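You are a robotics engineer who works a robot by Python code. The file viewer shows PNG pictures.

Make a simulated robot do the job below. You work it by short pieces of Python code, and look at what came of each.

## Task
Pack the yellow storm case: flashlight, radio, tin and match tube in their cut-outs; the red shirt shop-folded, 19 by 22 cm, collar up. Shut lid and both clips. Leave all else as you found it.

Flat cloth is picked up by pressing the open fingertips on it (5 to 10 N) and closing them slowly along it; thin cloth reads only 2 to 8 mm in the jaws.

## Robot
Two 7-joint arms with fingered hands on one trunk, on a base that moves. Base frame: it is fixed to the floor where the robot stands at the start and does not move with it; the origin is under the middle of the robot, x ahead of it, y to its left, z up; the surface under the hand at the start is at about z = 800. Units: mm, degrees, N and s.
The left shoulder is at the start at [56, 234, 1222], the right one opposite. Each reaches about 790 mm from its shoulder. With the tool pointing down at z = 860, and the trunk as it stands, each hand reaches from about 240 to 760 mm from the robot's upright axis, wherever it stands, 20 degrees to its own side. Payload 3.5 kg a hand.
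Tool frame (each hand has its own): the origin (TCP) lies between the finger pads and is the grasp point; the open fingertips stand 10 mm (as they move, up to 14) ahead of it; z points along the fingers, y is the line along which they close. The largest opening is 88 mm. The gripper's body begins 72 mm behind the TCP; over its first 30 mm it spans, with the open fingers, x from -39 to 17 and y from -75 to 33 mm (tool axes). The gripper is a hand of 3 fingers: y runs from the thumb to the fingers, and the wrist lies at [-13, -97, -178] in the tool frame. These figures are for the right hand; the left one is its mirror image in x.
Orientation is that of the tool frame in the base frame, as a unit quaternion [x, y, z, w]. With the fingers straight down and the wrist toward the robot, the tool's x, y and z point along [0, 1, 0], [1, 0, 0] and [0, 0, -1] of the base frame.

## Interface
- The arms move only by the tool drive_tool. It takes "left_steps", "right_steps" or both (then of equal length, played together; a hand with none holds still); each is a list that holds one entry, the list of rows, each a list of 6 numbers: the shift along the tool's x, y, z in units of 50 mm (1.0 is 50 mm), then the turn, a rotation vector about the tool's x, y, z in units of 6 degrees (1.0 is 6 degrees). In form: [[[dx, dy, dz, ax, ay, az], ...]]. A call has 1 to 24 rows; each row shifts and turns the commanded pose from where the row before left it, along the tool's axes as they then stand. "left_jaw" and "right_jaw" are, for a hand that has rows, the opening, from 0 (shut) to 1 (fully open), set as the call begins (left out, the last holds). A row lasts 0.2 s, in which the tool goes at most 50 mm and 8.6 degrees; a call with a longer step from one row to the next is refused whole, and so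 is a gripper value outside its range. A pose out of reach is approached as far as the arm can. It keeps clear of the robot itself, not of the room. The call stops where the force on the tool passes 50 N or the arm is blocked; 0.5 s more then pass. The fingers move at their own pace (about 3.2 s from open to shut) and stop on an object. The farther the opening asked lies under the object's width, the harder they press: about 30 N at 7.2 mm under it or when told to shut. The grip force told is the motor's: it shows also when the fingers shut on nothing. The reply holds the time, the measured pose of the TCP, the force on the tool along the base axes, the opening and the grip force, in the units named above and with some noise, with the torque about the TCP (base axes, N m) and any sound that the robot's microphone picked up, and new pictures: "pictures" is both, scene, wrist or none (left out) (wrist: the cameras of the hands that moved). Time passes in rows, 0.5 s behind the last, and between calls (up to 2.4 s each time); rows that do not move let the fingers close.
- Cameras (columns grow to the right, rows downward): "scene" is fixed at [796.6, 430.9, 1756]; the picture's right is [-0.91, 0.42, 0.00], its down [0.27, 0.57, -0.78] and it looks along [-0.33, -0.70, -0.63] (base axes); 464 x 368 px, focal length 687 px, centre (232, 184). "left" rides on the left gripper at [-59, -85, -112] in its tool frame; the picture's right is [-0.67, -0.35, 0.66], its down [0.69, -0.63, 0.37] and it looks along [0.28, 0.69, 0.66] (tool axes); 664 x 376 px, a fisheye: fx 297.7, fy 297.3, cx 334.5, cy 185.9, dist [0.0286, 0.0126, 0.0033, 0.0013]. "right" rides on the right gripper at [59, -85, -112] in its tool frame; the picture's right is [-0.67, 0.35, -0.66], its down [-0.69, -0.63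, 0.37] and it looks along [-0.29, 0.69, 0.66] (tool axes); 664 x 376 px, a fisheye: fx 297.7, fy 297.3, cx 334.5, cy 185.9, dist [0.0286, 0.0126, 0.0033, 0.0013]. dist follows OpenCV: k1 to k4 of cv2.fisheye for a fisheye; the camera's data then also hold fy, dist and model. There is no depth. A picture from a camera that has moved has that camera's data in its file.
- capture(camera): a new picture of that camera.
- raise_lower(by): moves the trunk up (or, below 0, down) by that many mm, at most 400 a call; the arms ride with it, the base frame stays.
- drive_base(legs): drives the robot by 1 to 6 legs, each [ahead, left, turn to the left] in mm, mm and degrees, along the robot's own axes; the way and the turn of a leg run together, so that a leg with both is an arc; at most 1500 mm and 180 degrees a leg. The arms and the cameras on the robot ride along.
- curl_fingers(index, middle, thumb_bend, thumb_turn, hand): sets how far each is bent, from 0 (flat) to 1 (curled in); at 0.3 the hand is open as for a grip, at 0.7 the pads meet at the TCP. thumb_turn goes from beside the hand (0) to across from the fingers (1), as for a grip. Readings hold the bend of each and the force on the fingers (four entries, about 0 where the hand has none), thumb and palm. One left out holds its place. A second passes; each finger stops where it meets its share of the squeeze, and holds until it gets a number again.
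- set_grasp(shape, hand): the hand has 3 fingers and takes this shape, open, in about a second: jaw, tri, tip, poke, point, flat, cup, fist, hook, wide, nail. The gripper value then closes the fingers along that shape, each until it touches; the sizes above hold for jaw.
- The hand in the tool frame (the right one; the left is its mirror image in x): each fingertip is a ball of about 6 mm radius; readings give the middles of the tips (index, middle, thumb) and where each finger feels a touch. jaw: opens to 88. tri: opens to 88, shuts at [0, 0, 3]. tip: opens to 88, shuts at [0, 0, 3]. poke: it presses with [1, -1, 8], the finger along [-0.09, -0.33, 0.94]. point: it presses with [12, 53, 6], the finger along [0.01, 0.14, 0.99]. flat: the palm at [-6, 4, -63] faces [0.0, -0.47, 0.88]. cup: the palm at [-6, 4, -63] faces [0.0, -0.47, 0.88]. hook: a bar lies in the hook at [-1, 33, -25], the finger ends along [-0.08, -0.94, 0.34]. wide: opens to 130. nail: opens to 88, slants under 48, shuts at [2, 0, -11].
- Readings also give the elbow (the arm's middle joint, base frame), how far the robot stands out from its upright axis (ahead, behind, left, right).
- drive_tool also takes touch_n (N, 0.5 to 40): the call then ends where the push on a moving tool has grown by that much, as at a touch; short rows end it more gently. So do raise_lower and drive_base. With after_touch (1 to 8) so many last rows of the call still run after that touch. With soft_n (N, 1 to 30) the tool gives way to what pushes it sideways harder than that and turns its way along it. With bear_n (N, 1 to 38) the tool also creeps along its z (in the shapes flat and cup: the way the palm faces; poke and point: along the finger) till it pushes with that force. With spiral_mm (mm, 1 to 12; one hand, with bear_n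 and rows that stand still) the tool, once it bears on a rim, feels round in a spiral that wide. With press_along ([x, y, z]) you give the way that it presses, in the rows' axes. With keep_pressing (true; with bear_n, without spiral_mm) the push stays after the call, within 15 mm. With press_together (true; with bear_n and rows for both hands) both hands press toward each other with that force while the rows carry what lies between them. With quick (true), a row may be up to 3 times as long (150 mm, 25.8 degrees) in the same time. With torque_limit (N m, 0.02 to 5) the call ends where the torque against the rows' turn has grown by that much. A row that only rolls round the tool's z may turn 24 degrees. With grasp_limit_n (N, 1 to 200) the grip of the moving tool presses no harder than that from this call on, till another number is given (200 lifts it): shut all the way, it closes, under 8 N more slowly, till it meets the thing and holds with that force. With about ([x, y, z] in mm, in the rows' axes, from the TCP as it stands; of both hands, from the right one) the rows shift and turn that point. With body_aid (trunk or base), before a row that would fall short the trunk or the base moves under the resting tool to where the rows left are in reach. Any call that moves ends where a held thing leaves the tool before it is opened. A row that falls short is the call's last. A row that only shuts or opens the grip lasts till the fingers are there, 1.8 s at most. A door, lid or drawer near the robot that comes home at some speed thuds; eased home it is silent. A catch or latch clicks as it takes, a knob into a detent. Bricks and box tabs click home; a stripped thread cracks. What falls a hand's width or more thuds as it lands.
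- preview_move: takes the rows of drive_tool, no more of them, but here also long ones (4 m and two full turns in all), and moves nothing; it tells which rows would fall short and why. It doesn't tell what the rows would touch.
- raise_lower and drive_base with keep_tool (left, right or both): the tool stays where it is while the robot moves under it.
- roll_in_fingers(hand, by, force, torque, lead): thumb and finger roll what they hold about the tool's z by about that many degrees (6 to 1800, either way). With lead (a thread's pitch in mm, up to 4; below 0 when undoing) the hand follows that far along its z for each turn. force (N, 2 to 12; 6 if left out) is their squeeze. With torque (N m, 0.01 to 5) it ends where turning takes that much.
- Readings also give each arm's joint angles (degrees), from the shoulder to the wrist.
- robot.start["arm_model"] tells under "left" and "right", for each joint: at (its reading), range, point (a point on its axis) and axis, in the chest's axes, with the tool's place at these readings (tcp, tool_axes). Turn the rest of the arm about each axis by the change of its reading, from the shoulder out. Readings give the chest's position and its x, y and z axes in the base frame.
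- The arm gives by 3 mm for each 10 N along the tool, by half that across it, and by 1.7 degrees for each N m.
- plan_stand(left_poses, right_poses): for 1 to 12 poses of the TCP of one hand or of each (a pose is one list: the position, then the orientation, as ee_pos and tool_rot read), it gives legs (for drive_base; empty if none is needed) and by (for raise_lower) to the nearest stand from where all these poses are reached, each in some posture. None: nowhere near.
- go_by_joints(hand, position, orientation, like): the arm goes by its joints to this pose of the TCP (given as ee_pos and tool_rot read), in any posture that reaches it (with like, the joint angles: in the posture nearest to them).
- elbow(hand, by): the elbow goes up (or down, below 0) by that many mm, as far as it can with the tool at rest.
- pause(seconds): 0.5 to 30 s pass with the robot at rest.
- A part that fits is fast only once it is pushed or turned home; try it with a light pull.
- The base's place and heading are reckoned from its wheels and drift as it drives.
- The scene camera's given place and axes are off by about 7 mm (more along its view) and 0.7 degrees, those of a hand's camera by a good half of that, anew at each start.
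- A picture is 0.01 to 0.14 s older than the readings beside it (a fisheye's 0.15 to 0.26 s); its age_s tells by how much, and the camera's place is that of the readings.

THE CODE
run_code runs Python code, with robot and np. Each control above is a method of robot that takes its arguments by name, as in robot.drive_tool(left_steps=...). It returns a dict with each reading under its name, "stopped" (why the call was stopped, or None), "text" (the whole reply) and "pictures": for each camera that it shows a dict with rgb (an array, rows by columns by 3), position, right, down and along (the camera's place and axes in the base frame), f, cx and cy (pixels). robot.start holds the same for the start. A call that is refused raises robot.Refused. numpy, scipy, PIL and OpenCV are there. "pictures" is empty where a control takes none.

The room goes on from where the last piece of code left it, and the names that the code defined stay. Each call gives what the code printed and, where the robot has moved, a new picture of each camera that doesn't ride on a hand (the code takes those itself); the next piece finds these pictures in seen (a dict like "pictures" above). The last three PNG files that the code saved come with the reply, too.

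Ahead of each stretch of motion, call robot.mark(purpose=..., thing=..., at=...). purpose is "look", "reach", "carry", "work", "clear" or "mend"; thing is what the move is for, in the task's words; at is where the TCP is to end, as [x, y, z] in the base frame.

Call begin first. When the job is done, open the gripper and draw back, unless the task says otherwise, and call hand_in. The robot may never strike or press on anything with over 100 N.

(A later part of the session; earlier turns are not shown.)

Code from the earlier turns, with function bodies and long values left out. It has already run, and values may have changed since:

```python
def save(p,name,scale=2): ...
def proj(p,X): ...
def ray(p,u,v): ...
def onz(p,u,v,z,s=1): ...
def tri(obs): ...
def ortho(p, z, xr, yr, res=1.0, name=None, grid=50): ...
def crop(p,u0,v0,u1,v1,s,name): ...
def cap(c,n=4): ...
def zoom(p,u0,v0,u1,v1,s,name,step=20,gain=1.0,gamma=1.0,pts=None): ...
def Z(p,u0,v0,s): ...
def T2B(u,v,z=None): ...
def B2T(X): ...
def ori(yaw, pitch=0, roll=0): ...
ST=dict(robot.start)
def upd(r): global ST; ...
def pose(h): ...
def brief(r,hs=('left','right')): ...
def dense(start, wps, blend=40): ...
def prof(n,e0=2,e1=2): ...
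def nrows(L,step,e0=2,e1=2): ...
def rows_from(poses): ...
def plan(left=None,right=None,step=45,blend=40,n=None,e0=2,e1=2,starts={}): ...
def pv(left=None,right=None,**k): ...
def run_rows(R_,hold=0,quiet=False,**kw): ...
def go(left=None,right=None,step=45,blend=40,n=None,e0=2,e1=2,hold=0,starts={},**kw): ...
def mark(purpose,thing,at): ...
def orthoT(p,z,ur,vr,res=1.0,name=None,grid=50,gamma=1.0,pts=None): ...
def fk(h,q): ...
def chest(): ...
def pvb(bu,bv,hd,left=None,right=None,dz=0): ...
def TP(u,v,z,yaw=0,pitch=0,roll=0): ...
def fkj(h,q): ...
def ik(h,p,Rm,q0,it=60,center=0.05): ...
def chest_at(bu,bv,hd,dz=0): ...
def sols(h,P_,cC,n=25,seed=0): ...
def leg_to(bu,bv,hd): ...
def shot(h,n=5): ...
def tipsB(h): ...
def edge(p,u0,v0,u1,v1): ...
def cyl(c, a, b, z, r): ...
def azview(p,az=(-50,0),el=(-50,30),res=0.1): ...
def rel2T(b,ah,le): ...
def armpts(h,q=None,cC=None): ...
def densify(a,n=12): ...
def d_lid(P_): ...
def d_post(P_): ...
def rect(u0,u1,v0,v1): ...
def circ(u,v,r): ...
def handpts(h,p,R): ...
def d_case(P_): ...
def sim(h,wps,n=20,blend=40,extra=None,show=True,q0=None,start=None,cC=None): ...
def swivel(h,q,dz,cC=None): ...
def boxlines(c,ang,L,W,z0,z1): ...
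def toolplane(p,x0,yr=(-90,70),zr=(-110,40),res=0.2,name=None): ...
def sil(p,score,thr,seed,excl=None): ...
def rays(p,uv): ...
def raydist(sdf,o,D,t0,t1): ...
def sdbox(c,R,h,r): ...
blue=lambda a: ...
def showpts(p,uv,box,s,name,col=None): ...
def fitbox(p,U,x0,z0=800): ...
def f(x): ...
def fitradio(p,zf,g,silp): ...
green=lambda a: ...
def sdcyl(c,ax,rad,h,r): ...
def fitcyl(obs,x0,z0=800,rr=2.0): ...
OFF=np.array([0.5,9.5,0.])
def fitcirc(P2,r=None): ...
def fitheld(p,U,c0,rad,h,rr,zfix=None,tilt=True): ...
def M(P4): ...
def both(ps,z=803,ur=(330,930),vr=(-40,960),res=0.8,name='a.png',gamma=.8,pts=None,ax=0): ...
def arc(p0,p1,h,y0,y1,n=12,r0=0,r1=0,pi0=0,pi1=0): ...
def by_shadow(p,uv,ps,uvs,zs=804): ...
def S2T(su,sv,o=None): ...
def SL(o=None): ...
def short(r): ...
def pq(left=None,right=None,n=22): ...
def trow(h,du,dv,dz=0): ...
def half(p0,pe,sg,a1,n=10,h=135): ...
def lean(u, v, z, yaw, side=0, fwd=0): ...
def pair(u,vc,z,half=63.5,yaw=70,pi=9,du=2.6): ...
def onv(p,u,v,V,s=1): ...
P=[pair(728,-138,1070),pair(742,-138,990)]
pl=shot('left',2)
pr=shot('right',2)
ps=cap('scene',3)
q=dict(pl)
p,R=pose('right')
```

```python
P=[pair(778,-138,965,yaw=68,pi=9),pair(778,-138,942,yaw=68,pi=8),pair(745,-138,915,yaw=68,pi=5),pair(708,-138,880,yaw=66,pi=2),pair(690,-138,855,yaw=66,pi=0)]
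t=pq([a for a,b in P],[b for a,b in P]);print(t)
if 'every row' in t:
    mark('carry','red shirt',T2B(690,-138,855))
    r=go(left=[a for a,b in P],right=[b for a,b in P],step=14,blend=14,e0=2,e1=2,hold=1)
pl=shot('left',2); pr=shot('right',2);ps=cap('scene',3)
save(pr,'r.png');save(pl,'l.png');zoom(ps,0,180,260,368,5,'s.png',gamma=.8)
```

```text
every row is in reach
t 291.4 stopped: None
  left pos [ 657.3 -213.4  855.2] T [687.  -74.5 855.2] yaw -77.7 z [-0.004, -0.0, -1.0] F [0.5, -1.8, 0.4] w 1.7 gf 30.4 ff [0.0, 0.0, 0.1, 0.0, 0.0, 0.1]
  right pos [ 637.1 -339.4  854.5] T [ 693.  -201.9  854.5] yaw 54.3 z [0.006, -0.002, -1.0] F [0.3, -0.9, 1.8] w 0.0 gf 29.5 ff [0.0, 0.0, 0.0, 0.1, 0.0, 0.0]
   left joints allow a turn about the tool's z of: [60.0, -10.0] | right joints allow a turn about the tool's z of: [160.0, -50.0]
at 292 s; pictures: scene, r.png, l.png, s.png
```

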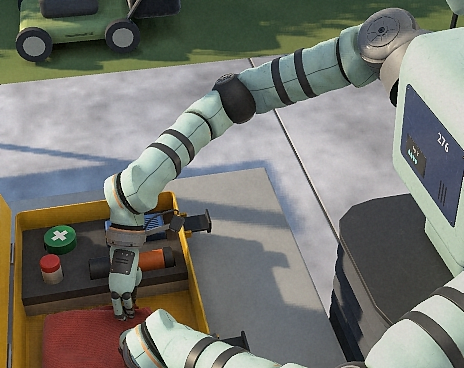

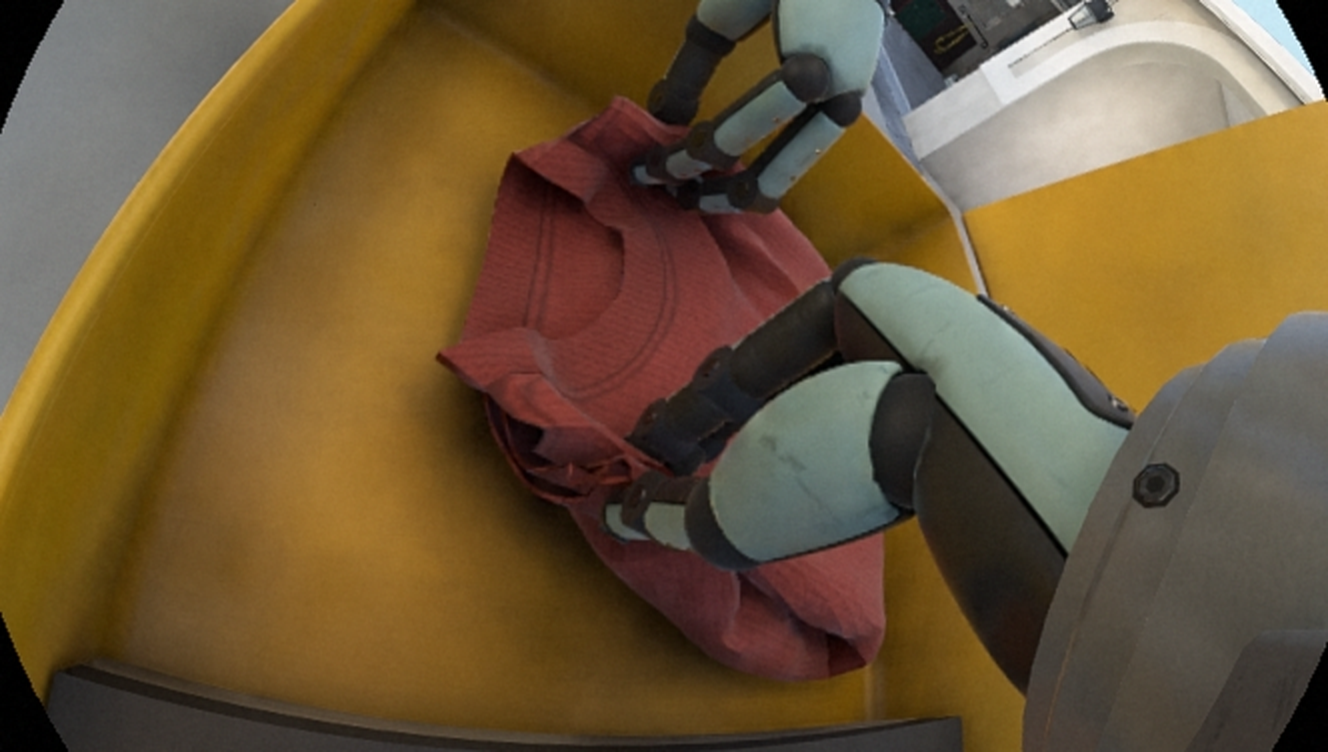

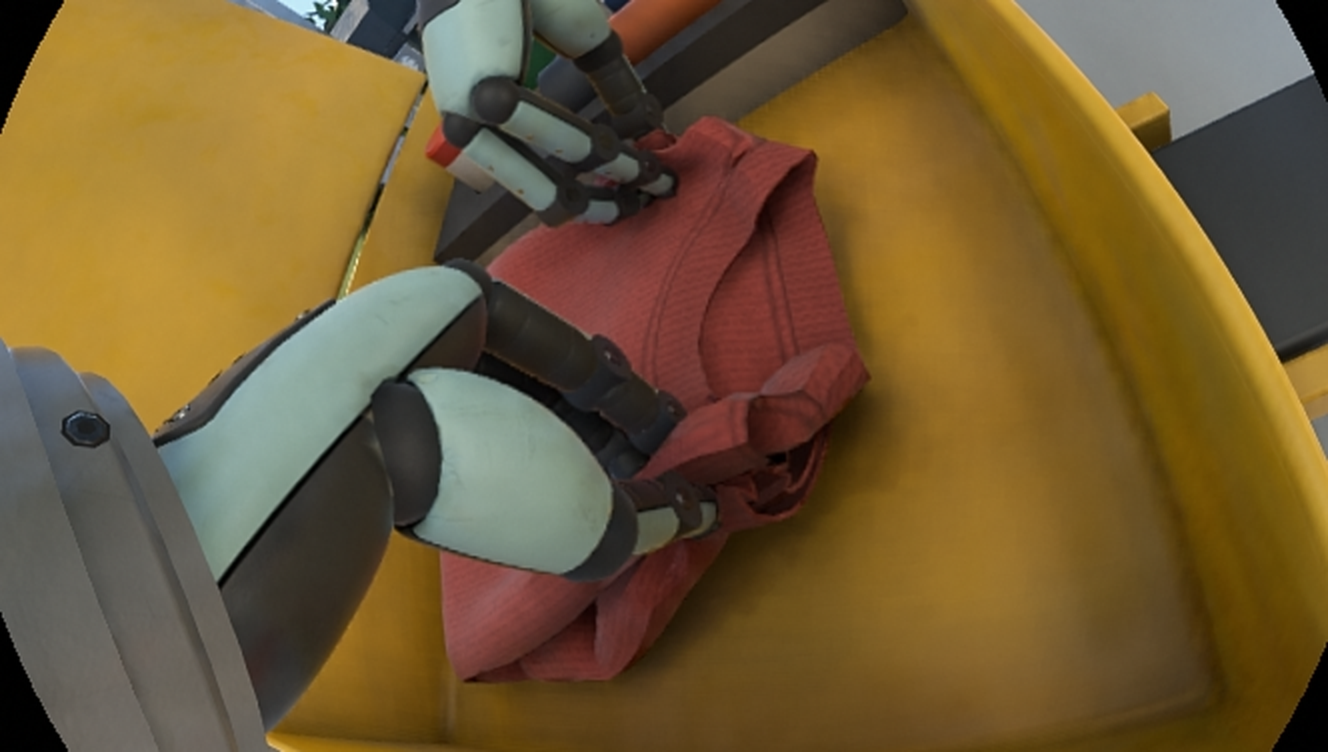

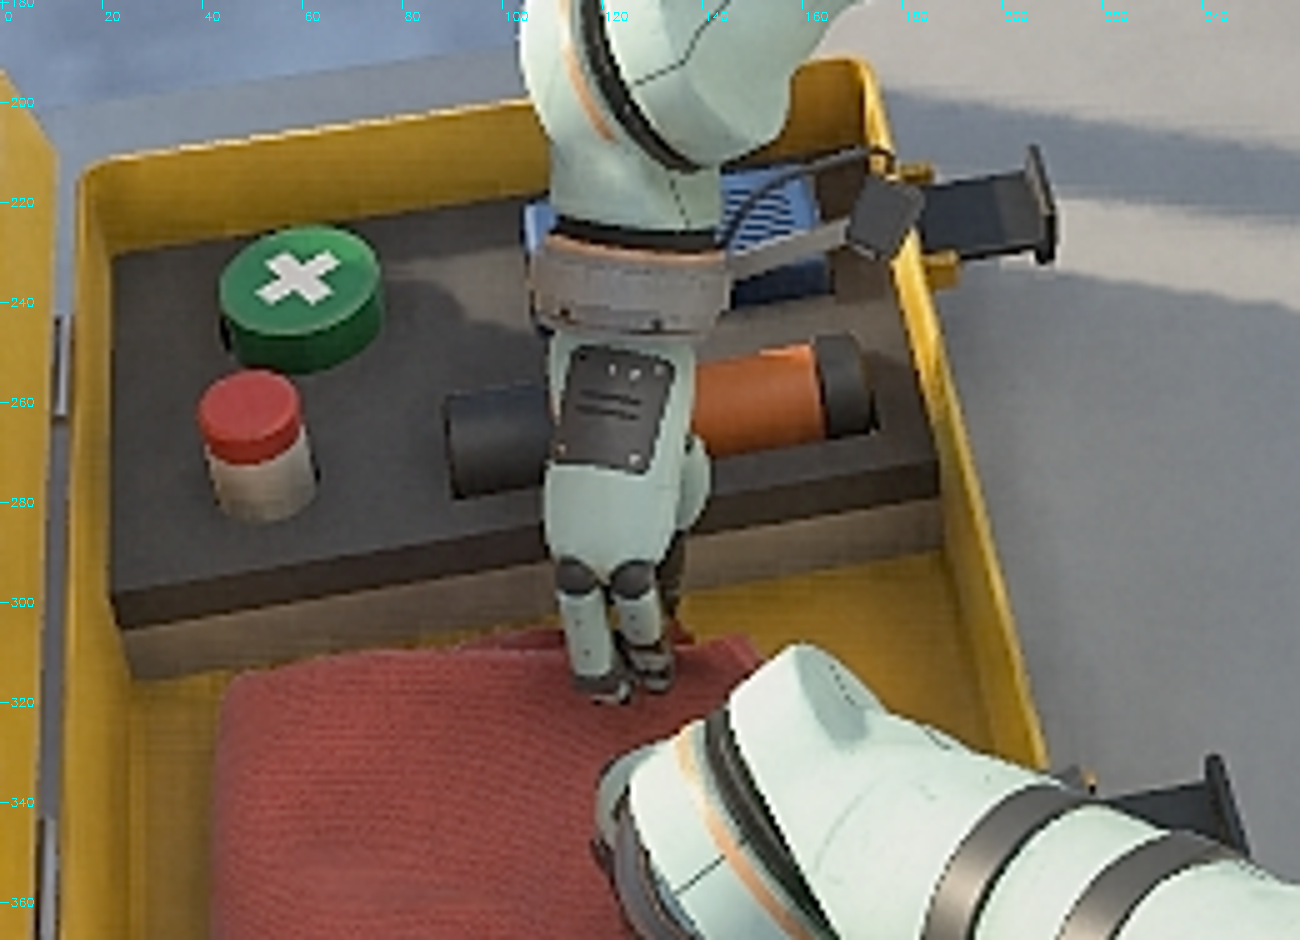

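```python
print(B2T(onz(ps,43,330,830)),B2T(onz(ps,42,360,830)))
P=[pair(678,-138,843,yaw=66,pi=-2),pair(671,-138,829,yaw=66,pi=-4)]
r=go(left=[a for a,b in P],right=[b for a,b in P],step=9,blend=8,e0=1,e1=1)
mark('clear','red shirt',T2B(668,-138,835))
P=[pair(667,-138,832,half=73,yaw=66,pi=-8)]
r=go(left=[a for a,b in P],right=[b for a,b in P],n=4,e0=0,e1=0,left_jaw=0.27,right_jaw=0.27,hold=1)
pl=shot('left',2); pr=shot('right',2);ps=cap('scene',3)
save(pr,'r.png');save(pl,'l.png');zoom(ps,0,180,260,368,5,'s.png',gamma=.8)
```

```text
[ 835.4 -214.4  830. ] [ 838.  -152.2  830. ]
t 296.1 stopped: None
  left pos [ 639.1 -209.7  829.9] T [668.5 -74.6 829.9] yaw -77.7 z [-0.017, 0.068, -0.998] F [1.4, -1.4, 2.5] w 1.7 gf 30.8 ff [0.0, 0.1, 0.1, 0.0, 0.1, 0.1]
  right pos [ 617.9 -335.7  829.7] T [ 673.5 -202.2  829.7] yaw 54.2 z [-0.045, -0.061, -0.997] F [0.3, 0.2, 2.5] w 0.0 gf 30.5 ff [0.0, 0.1, 0.0, 0.0, 0.1, 0.1]
   left joints allow a turn about the tool's z of: [60.0, 0.0] | right joints allow a turn about the tool's z of: [150.0, -60.0]
t 297.8 stopped: None
  left pos [ 637.1 -199.3  831.2] T [664.4 -64.8 831.2] yaw -77.8 z [-0.024, 0.134, -0.991] F [-0.1, -1.7, -0.1] w 24.9 gf 0.1 ff [0.0, 0.1, 0.0, 0.0, 0.1, 0.0]
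  right pos [ 612.  -342.6  831.8] T [ 669.1 -210.2  831.8] yaw 54.2 z [-0.077, -0.107, -0.991] F [-0.2, 1.4, 1.7] w 22.1 gf 7.9 ff [0.0, 0.1, 0.0, 0.0, 0.1, 0.1]
   left joints allow a turn about the tool's z of: [60.0, -120.0] | right joints allow a turn about the tool's z of: [150.0, -60.0]
at 298 s; pictures: scene, r.png, l.png, s.png
```

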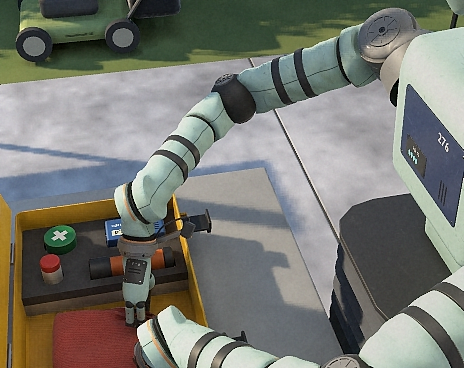

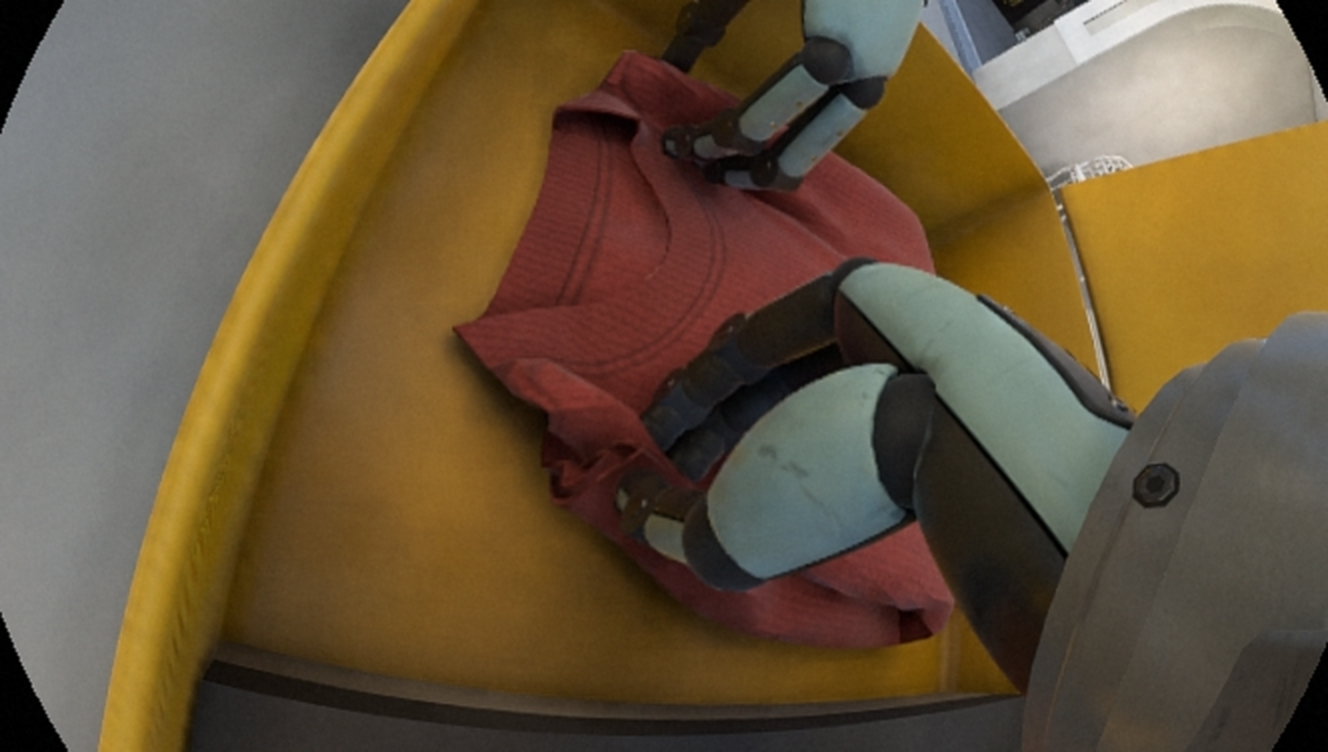

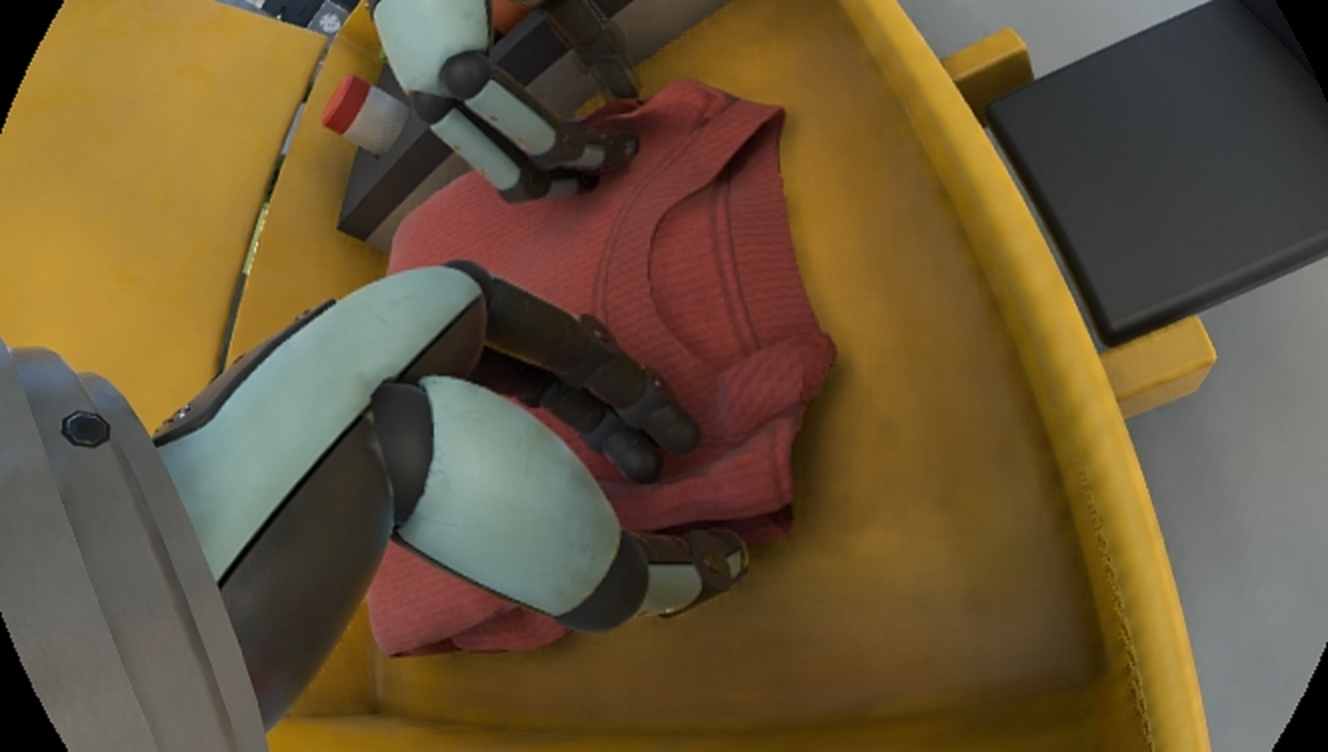

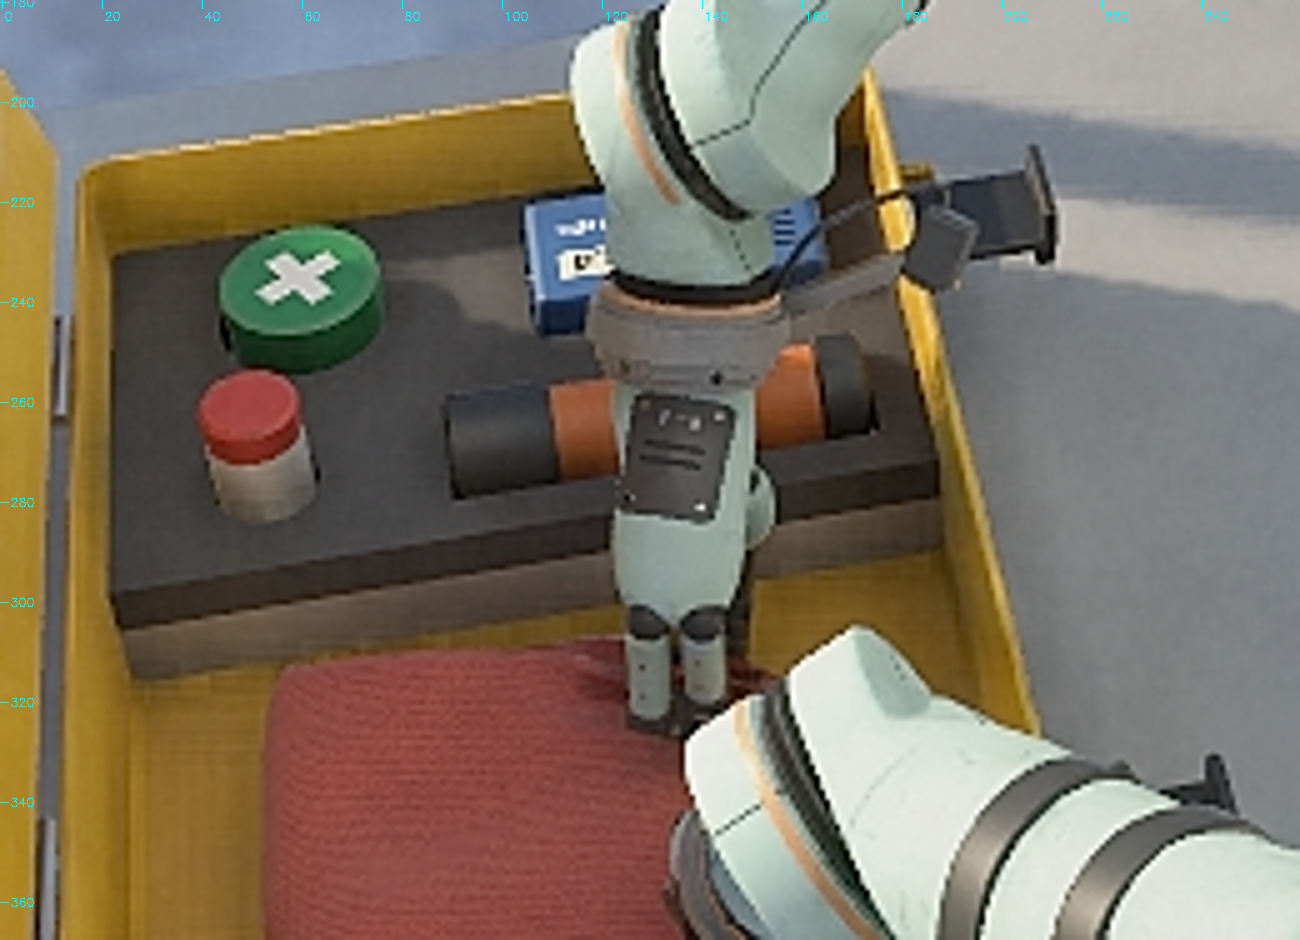

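```python
for h in('left','right'):
    print(h,ST[h+'_fingertips'],ST[h+'_bend'],ST[h+'_shape'],ST[h+'_grip_width'],ST[h+'_gripper_force'])
pr=shot('right',3);zoom(pr,220,140,460,340,5,'a.png',gamma=.6)
pl=shot('left',3);zoom(pl,200,0,420,130,6,'b.png',gamma=.6)
```

```text
left [[-4.4, 18.1, 3.0], [8.6, 20.1, 4.3], [-0.3, -18.1, 2.3]] [0.59, 0.57, 0.59, 1.0] jaw 24.9 0.1
right [[4.7, 13.1, 2.0], [-8.9, 16.5, 2.2], [1.4, -4.9, -1.1]] [0.65, 0.62, 0.65, 1.0] jaw 22.1 7.9
at 298 s; pictures: a.png, b.png
```

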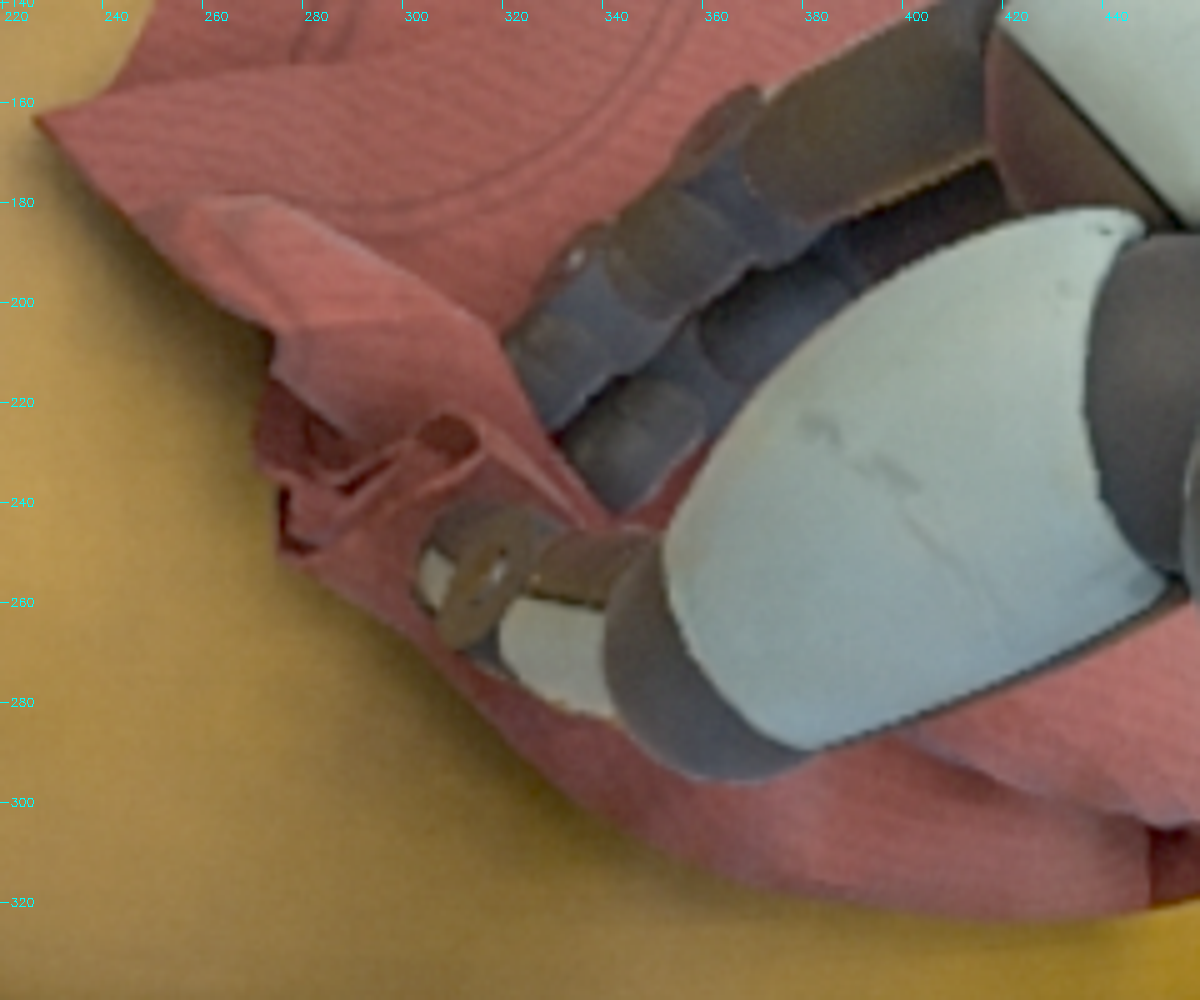

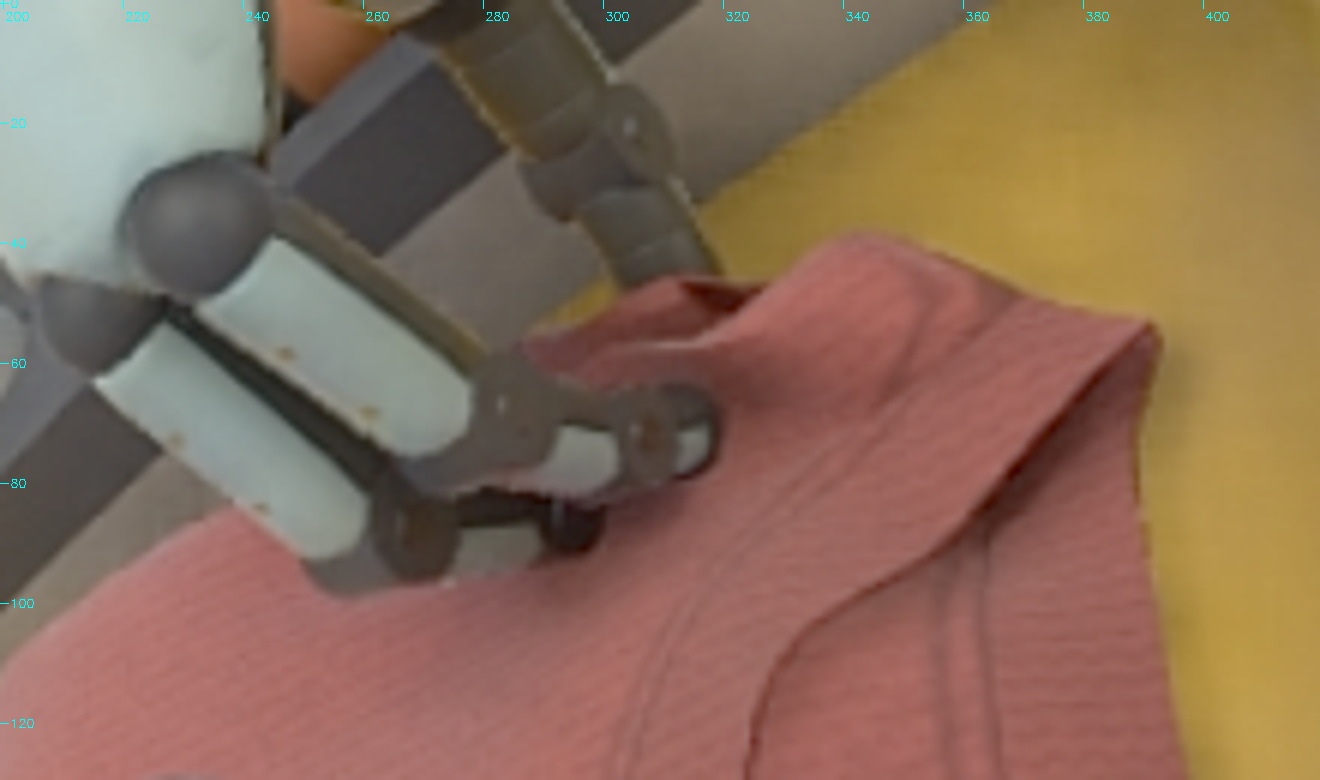

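```python
r=go(right=[TP(668,-214,834,66,-8)],n=3,e0=0,e1=0,right_jaw=0.48,hold=1)
h='right';print(h,ST[h+'_fingertips'],ST[h+'_bend'],ST[h+'_shape'],ST[h+'_grip_width'],ST[h+'_gripper_force'])
pr=shot('right',3);zoom(pr,220,140,460,340,5,'a.png',gamma=.6)
```

```text
t 299.8 stopped: None
  right pos [ 610.3 -346.8  834.2] T [ 668.3 -214.7  834.2] yaw 54.1 z [-0.081, -0.114, -0.99] F [-0.8, 0.6, 0.7] w 43.1 gf 0.2 ff [0.1, 0.0, 0.1, 0.1, 0.1, 0.0]
   right joints allow a turn about the tool's z of: [150.0, -60.0]
right [[4.7, 26.9, 4.0], [-8.7, 30.9, 2.1], [0.3, -27.2, 1.8]] [0.51, 0.49, 0.5, 1.0] jaw 43.1 0.2
at 300 s; pictures: scene, a.png
```

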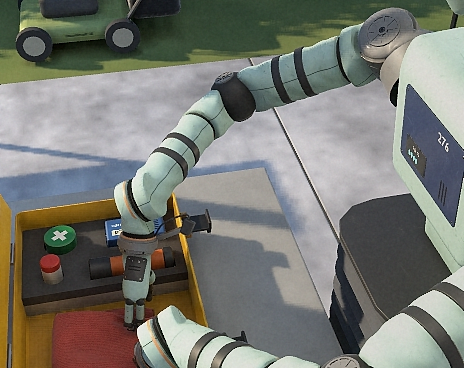

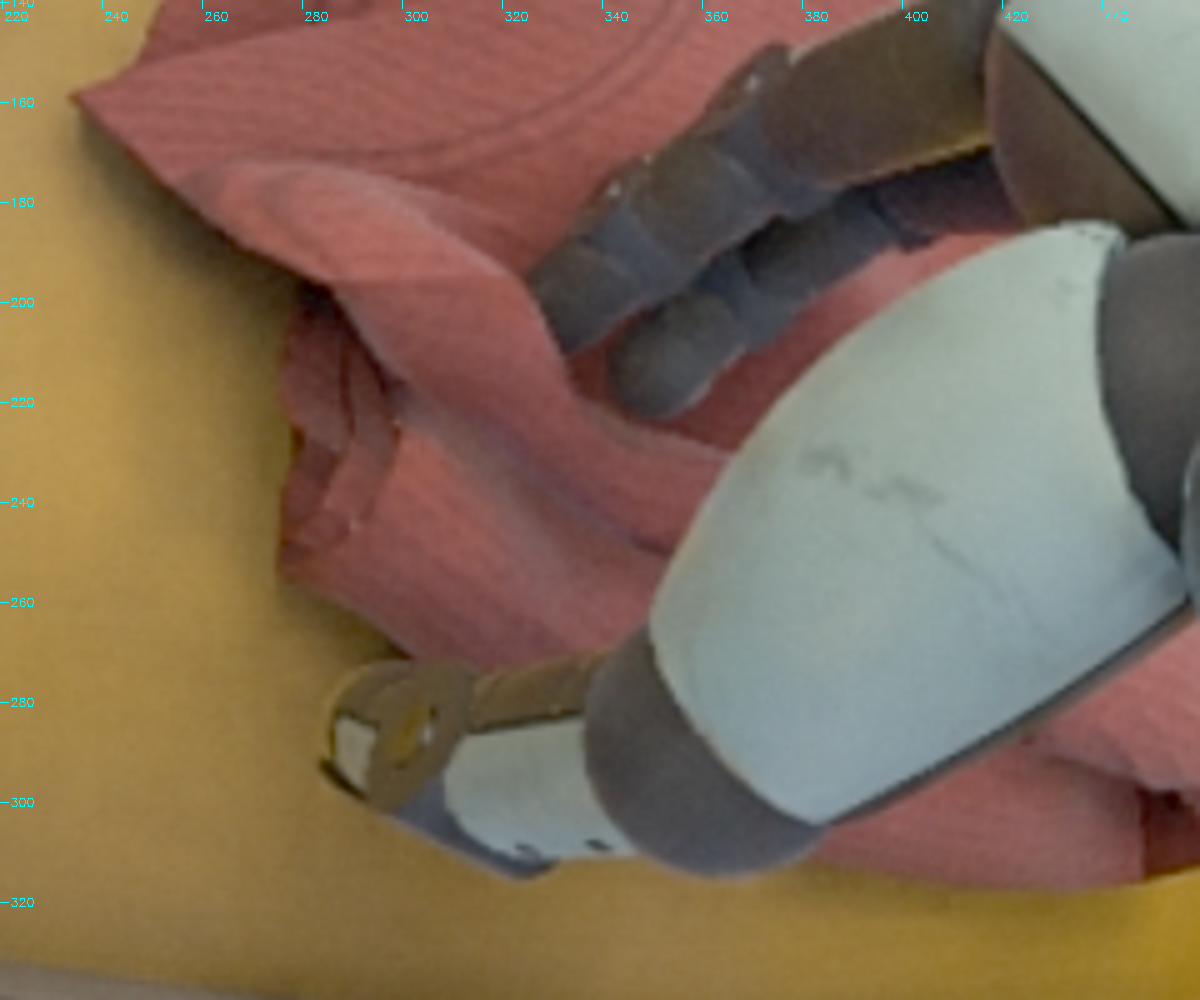

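```python
mark('clear','red shirt',T2B(720,-138,1010))
WL=[TP(665,-66,900,-64,-4),TP(700,-60,960,-56),TP(770,-30,1020,-45)]
WR=[TP(668,-214,900,64,-4),TP(675,-225,960,56),TP(700,-250,1020,50)]
r=pv(left=WL,right=WR)
if 'every row' in r['text']:
    r=go(left=WL,right=WR,step=30,blend=30,e0=2,e1=2,hold=1,left_jaw=0.59)
pl=shot('left',4); pr=shot('right',4);ps=cap('scene',3)
save(pr,'r.png');save(pl,'l.png')
both([pl,pr,ps],825,(560,900),(-300,20),0.7,'c.png',ax=1,gamma=.6)
```

```text
every row is in reach
left fingertips at the last pose, as now bent (base frame): [[753.0, -205.0, 1017.0], [765.0, -197.0, 1017.0], [738.0, -172.0, 1018.0]]
right fingertips at the last pose, as now bent (base frame): [[653.0, -367.0, 1016.0], [663.0, -376.0, 1017.0], [613.0, -405.0, 1018.0]]
t 302.4 stopped: None
  left pos [ 748.3 -187.1 1019.9] T [ 770.7  -30.1 1019.9] yaw -56.6 z [-0.002, -0.001, -1.0] F [-0.9, -0.1, -1.2] w 50.7 gf 0.1 ff [0.0, 0.1, 0.0, 0.0, 0.0, 0.0]
  right pos [ 634.4 -386.8 1019.9] T [ 700.1 -248.9 1019.9] yaw 38.6 z [-0.009, -0.0, -1.0] F [-1.3, 0.4, -0.1] w 41.7 gf 0.1 ff [0.0, 0.1, 0.0, 0.1, 0.1, 0.1]
   left joints allow a turn about the tool's z of: [50.0, -120.0] | right joints allow a turn about the tool's z of: [110.0, -90.0]
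at 302 s; pictures: scene, r.png, l.png, c.png
```

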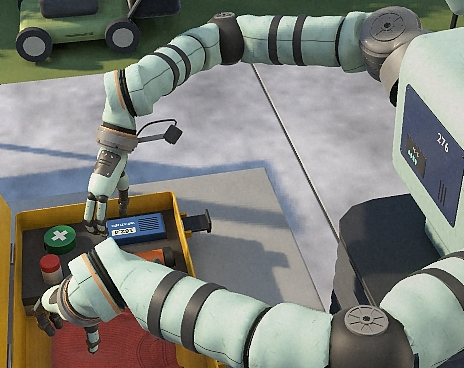

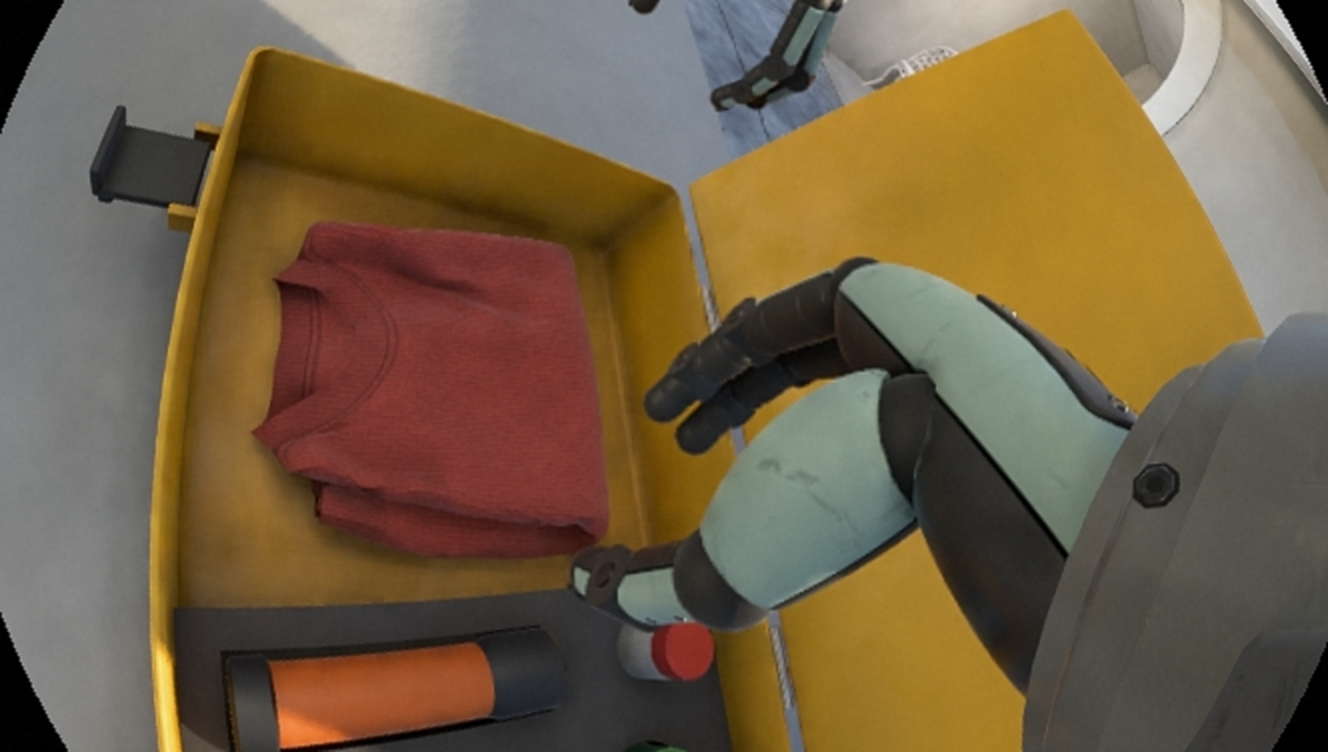

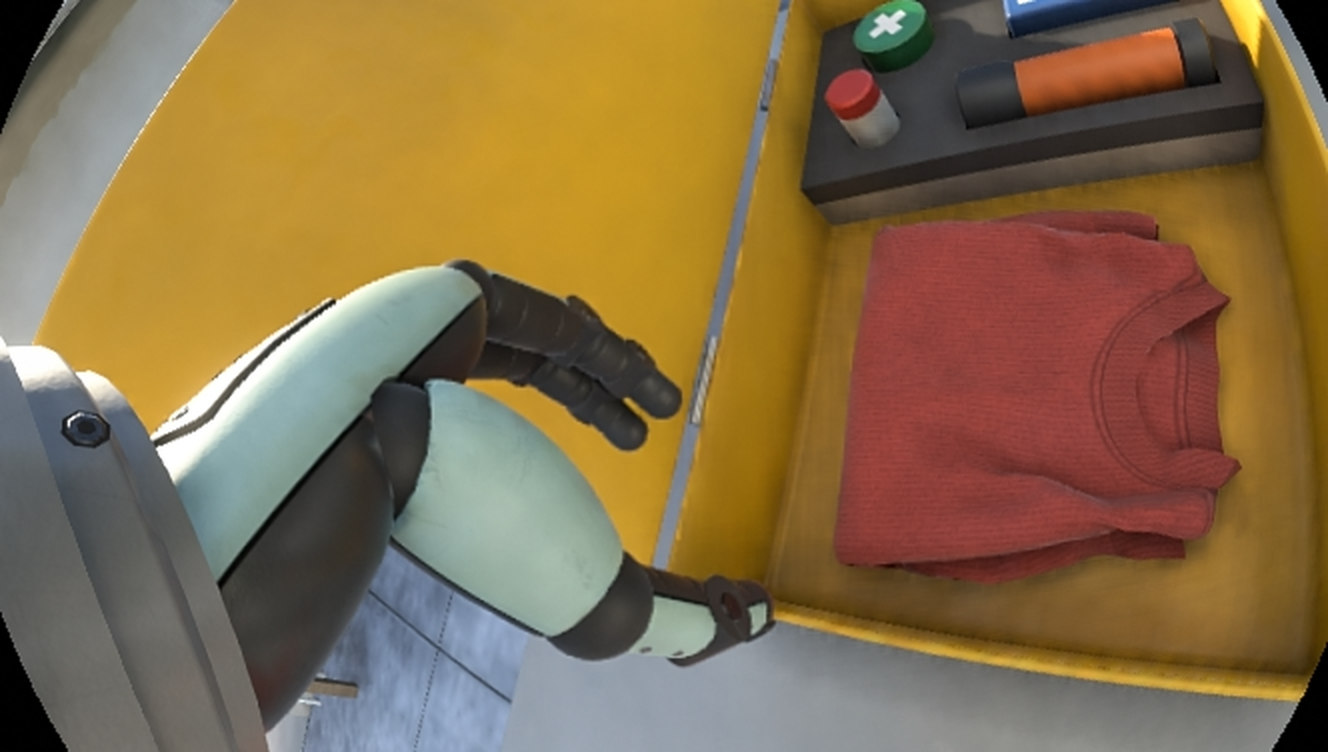

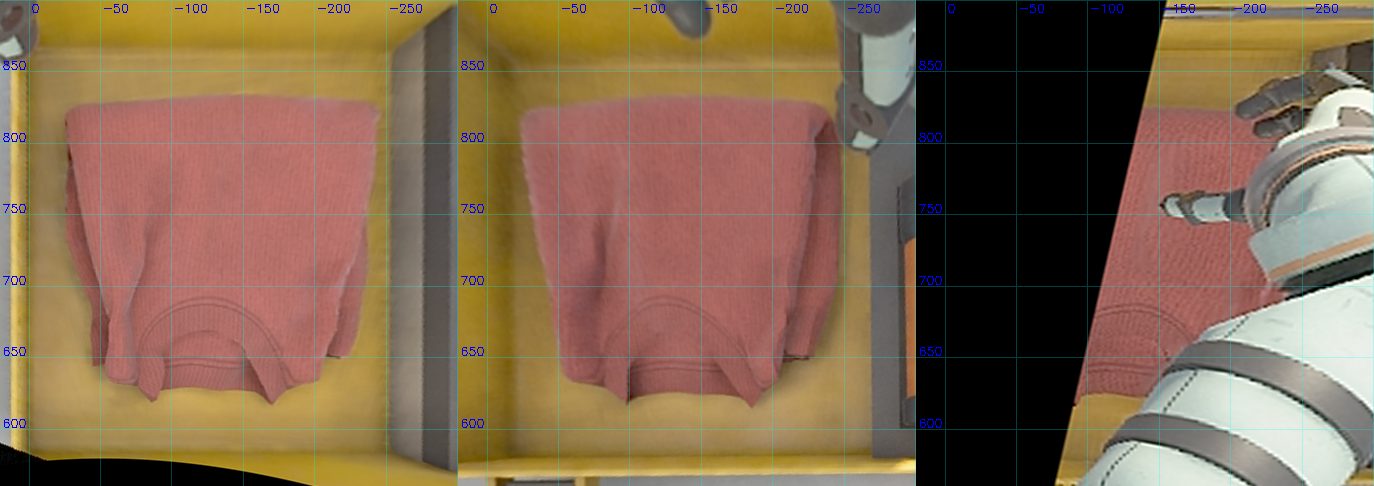

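```python
zoom(pl,400,90,640,310,5,'a.png',gamma=.55);zoom(pr,110,95,330,300,5,'b.png',gamma=.55)
print(B2T(pl['position']),B2T(pr['position']))
for nm,a,b in [('L tip',(1240,465),(275,279)),('R tip',(1229,300),(253,433)),('R hem corner',(1157,222),(316,517)),('foam front floor',(1262,160),(175,608)),('neck front',(1141,390),(357,345))]:
    X,e=tri([(pl,*a,2),(pr,*b,2)]);print(nm,B2T(X).round(0),e)
```

```text
[ 669.   -12.5 1130.8] [ 601.3 -276.9 1132.6]
L tip [618. -90. 812.] [1.1, 1.1]
R tip [ 616. -180.  805.] [1.3, 1.3]
R hem corner [ 650. -224.  818.] [0.5, 0.5]
foam front floor [ 578. -269.  803.] [1.1, 1.1]
neck front [ 669. -127.  819.] [2.1, 2.1]
at 302 s; pictures: a.png, b.png
```

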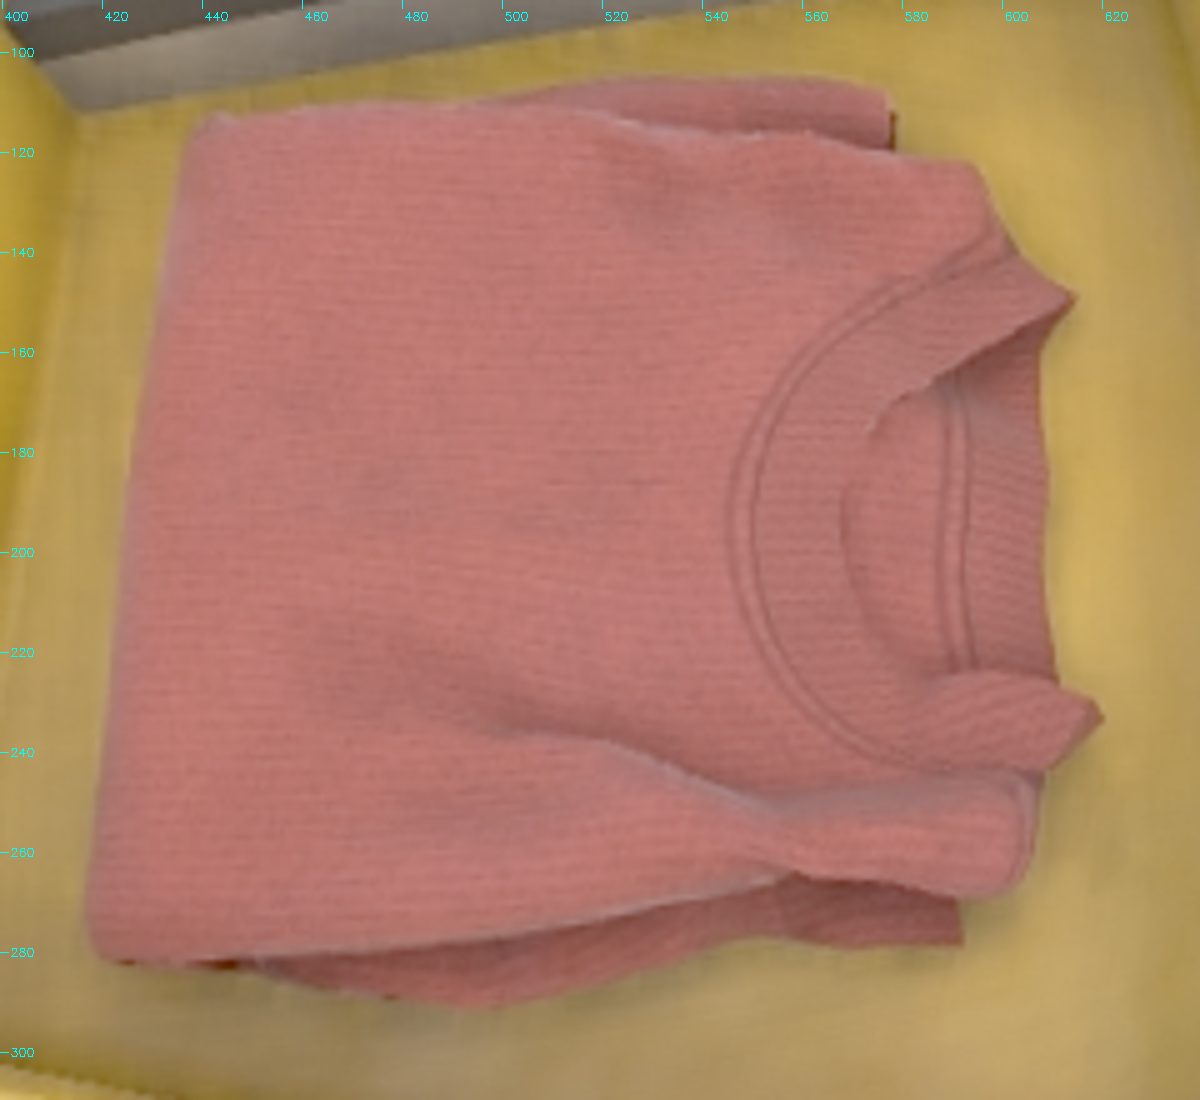

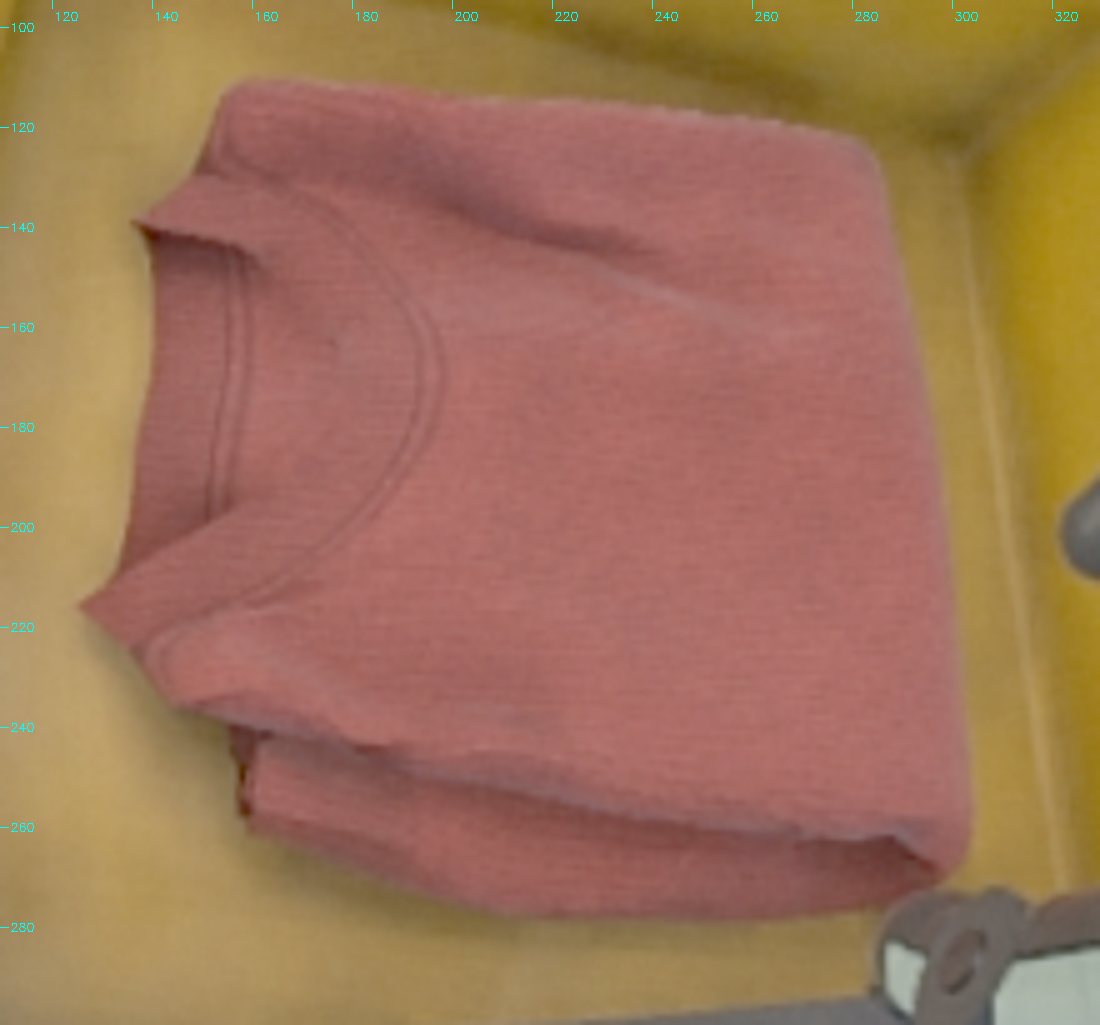

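```python
both([pl,pr],814,(590,860),(-290,10),0.45,'c.png',ax=1,gamma=.55)
ZL=Z(pl,400,90,5);ZR=Z(pr,110,95,5)
for xy in [(110,960),(250,972),(390,998),(480,1005),(560,990),(700,945),(960,943)]: print('L',B2T(onz(*ZL(*xy),814)).round(1))
for xy in [(250,825),(400,880),(520,915),(700,917),(870,905),(945,878)]: print('R',B2T(onz(*ZR(*xy),814)).round(1))
for xy in [(480,100),(620,77),(820,77),(885,92)]: print('R from left cam',B2T(onz(*ZL(*xy),818)).round(1),B2T(onz(*ZL(*xy),822)).round(1))
```

```text
L [823.4 -26.3 814. ]
L [789.  -28.1 814. ]
L [756.7 -26.5 814. ]
L [737.3 -27.2 814. ]
L [721.2 -31.9 814. ]
L [694.1 -43.  814. ]
L [643.6 -46.2 814. ]
R [ 652.6 -225.3  814. ]
R [ 684.5 -236.3  814. ]
R [ 711.2 -244.   814. ]
R [ 755.  -245.8  814. ]
R [ 801.8 -245.2  814. ]
R [ 825.6 -239.4  814. ]
R from left cam [ 749.2 -241.1  818. ] [ 748.1 -238.2  822. ]
R from left cam [ 713.1 -241.8  818. ] [ 712.5 -238.9  822. ]
R from left cam [ 664.9 -234.2  818. ] [ 665.  -231.4  822. ]
R from left cam [ 650.5 -228.   818. ] [ 650.7 -225.2  822. ]
at 302 s; pictures: c.png
```

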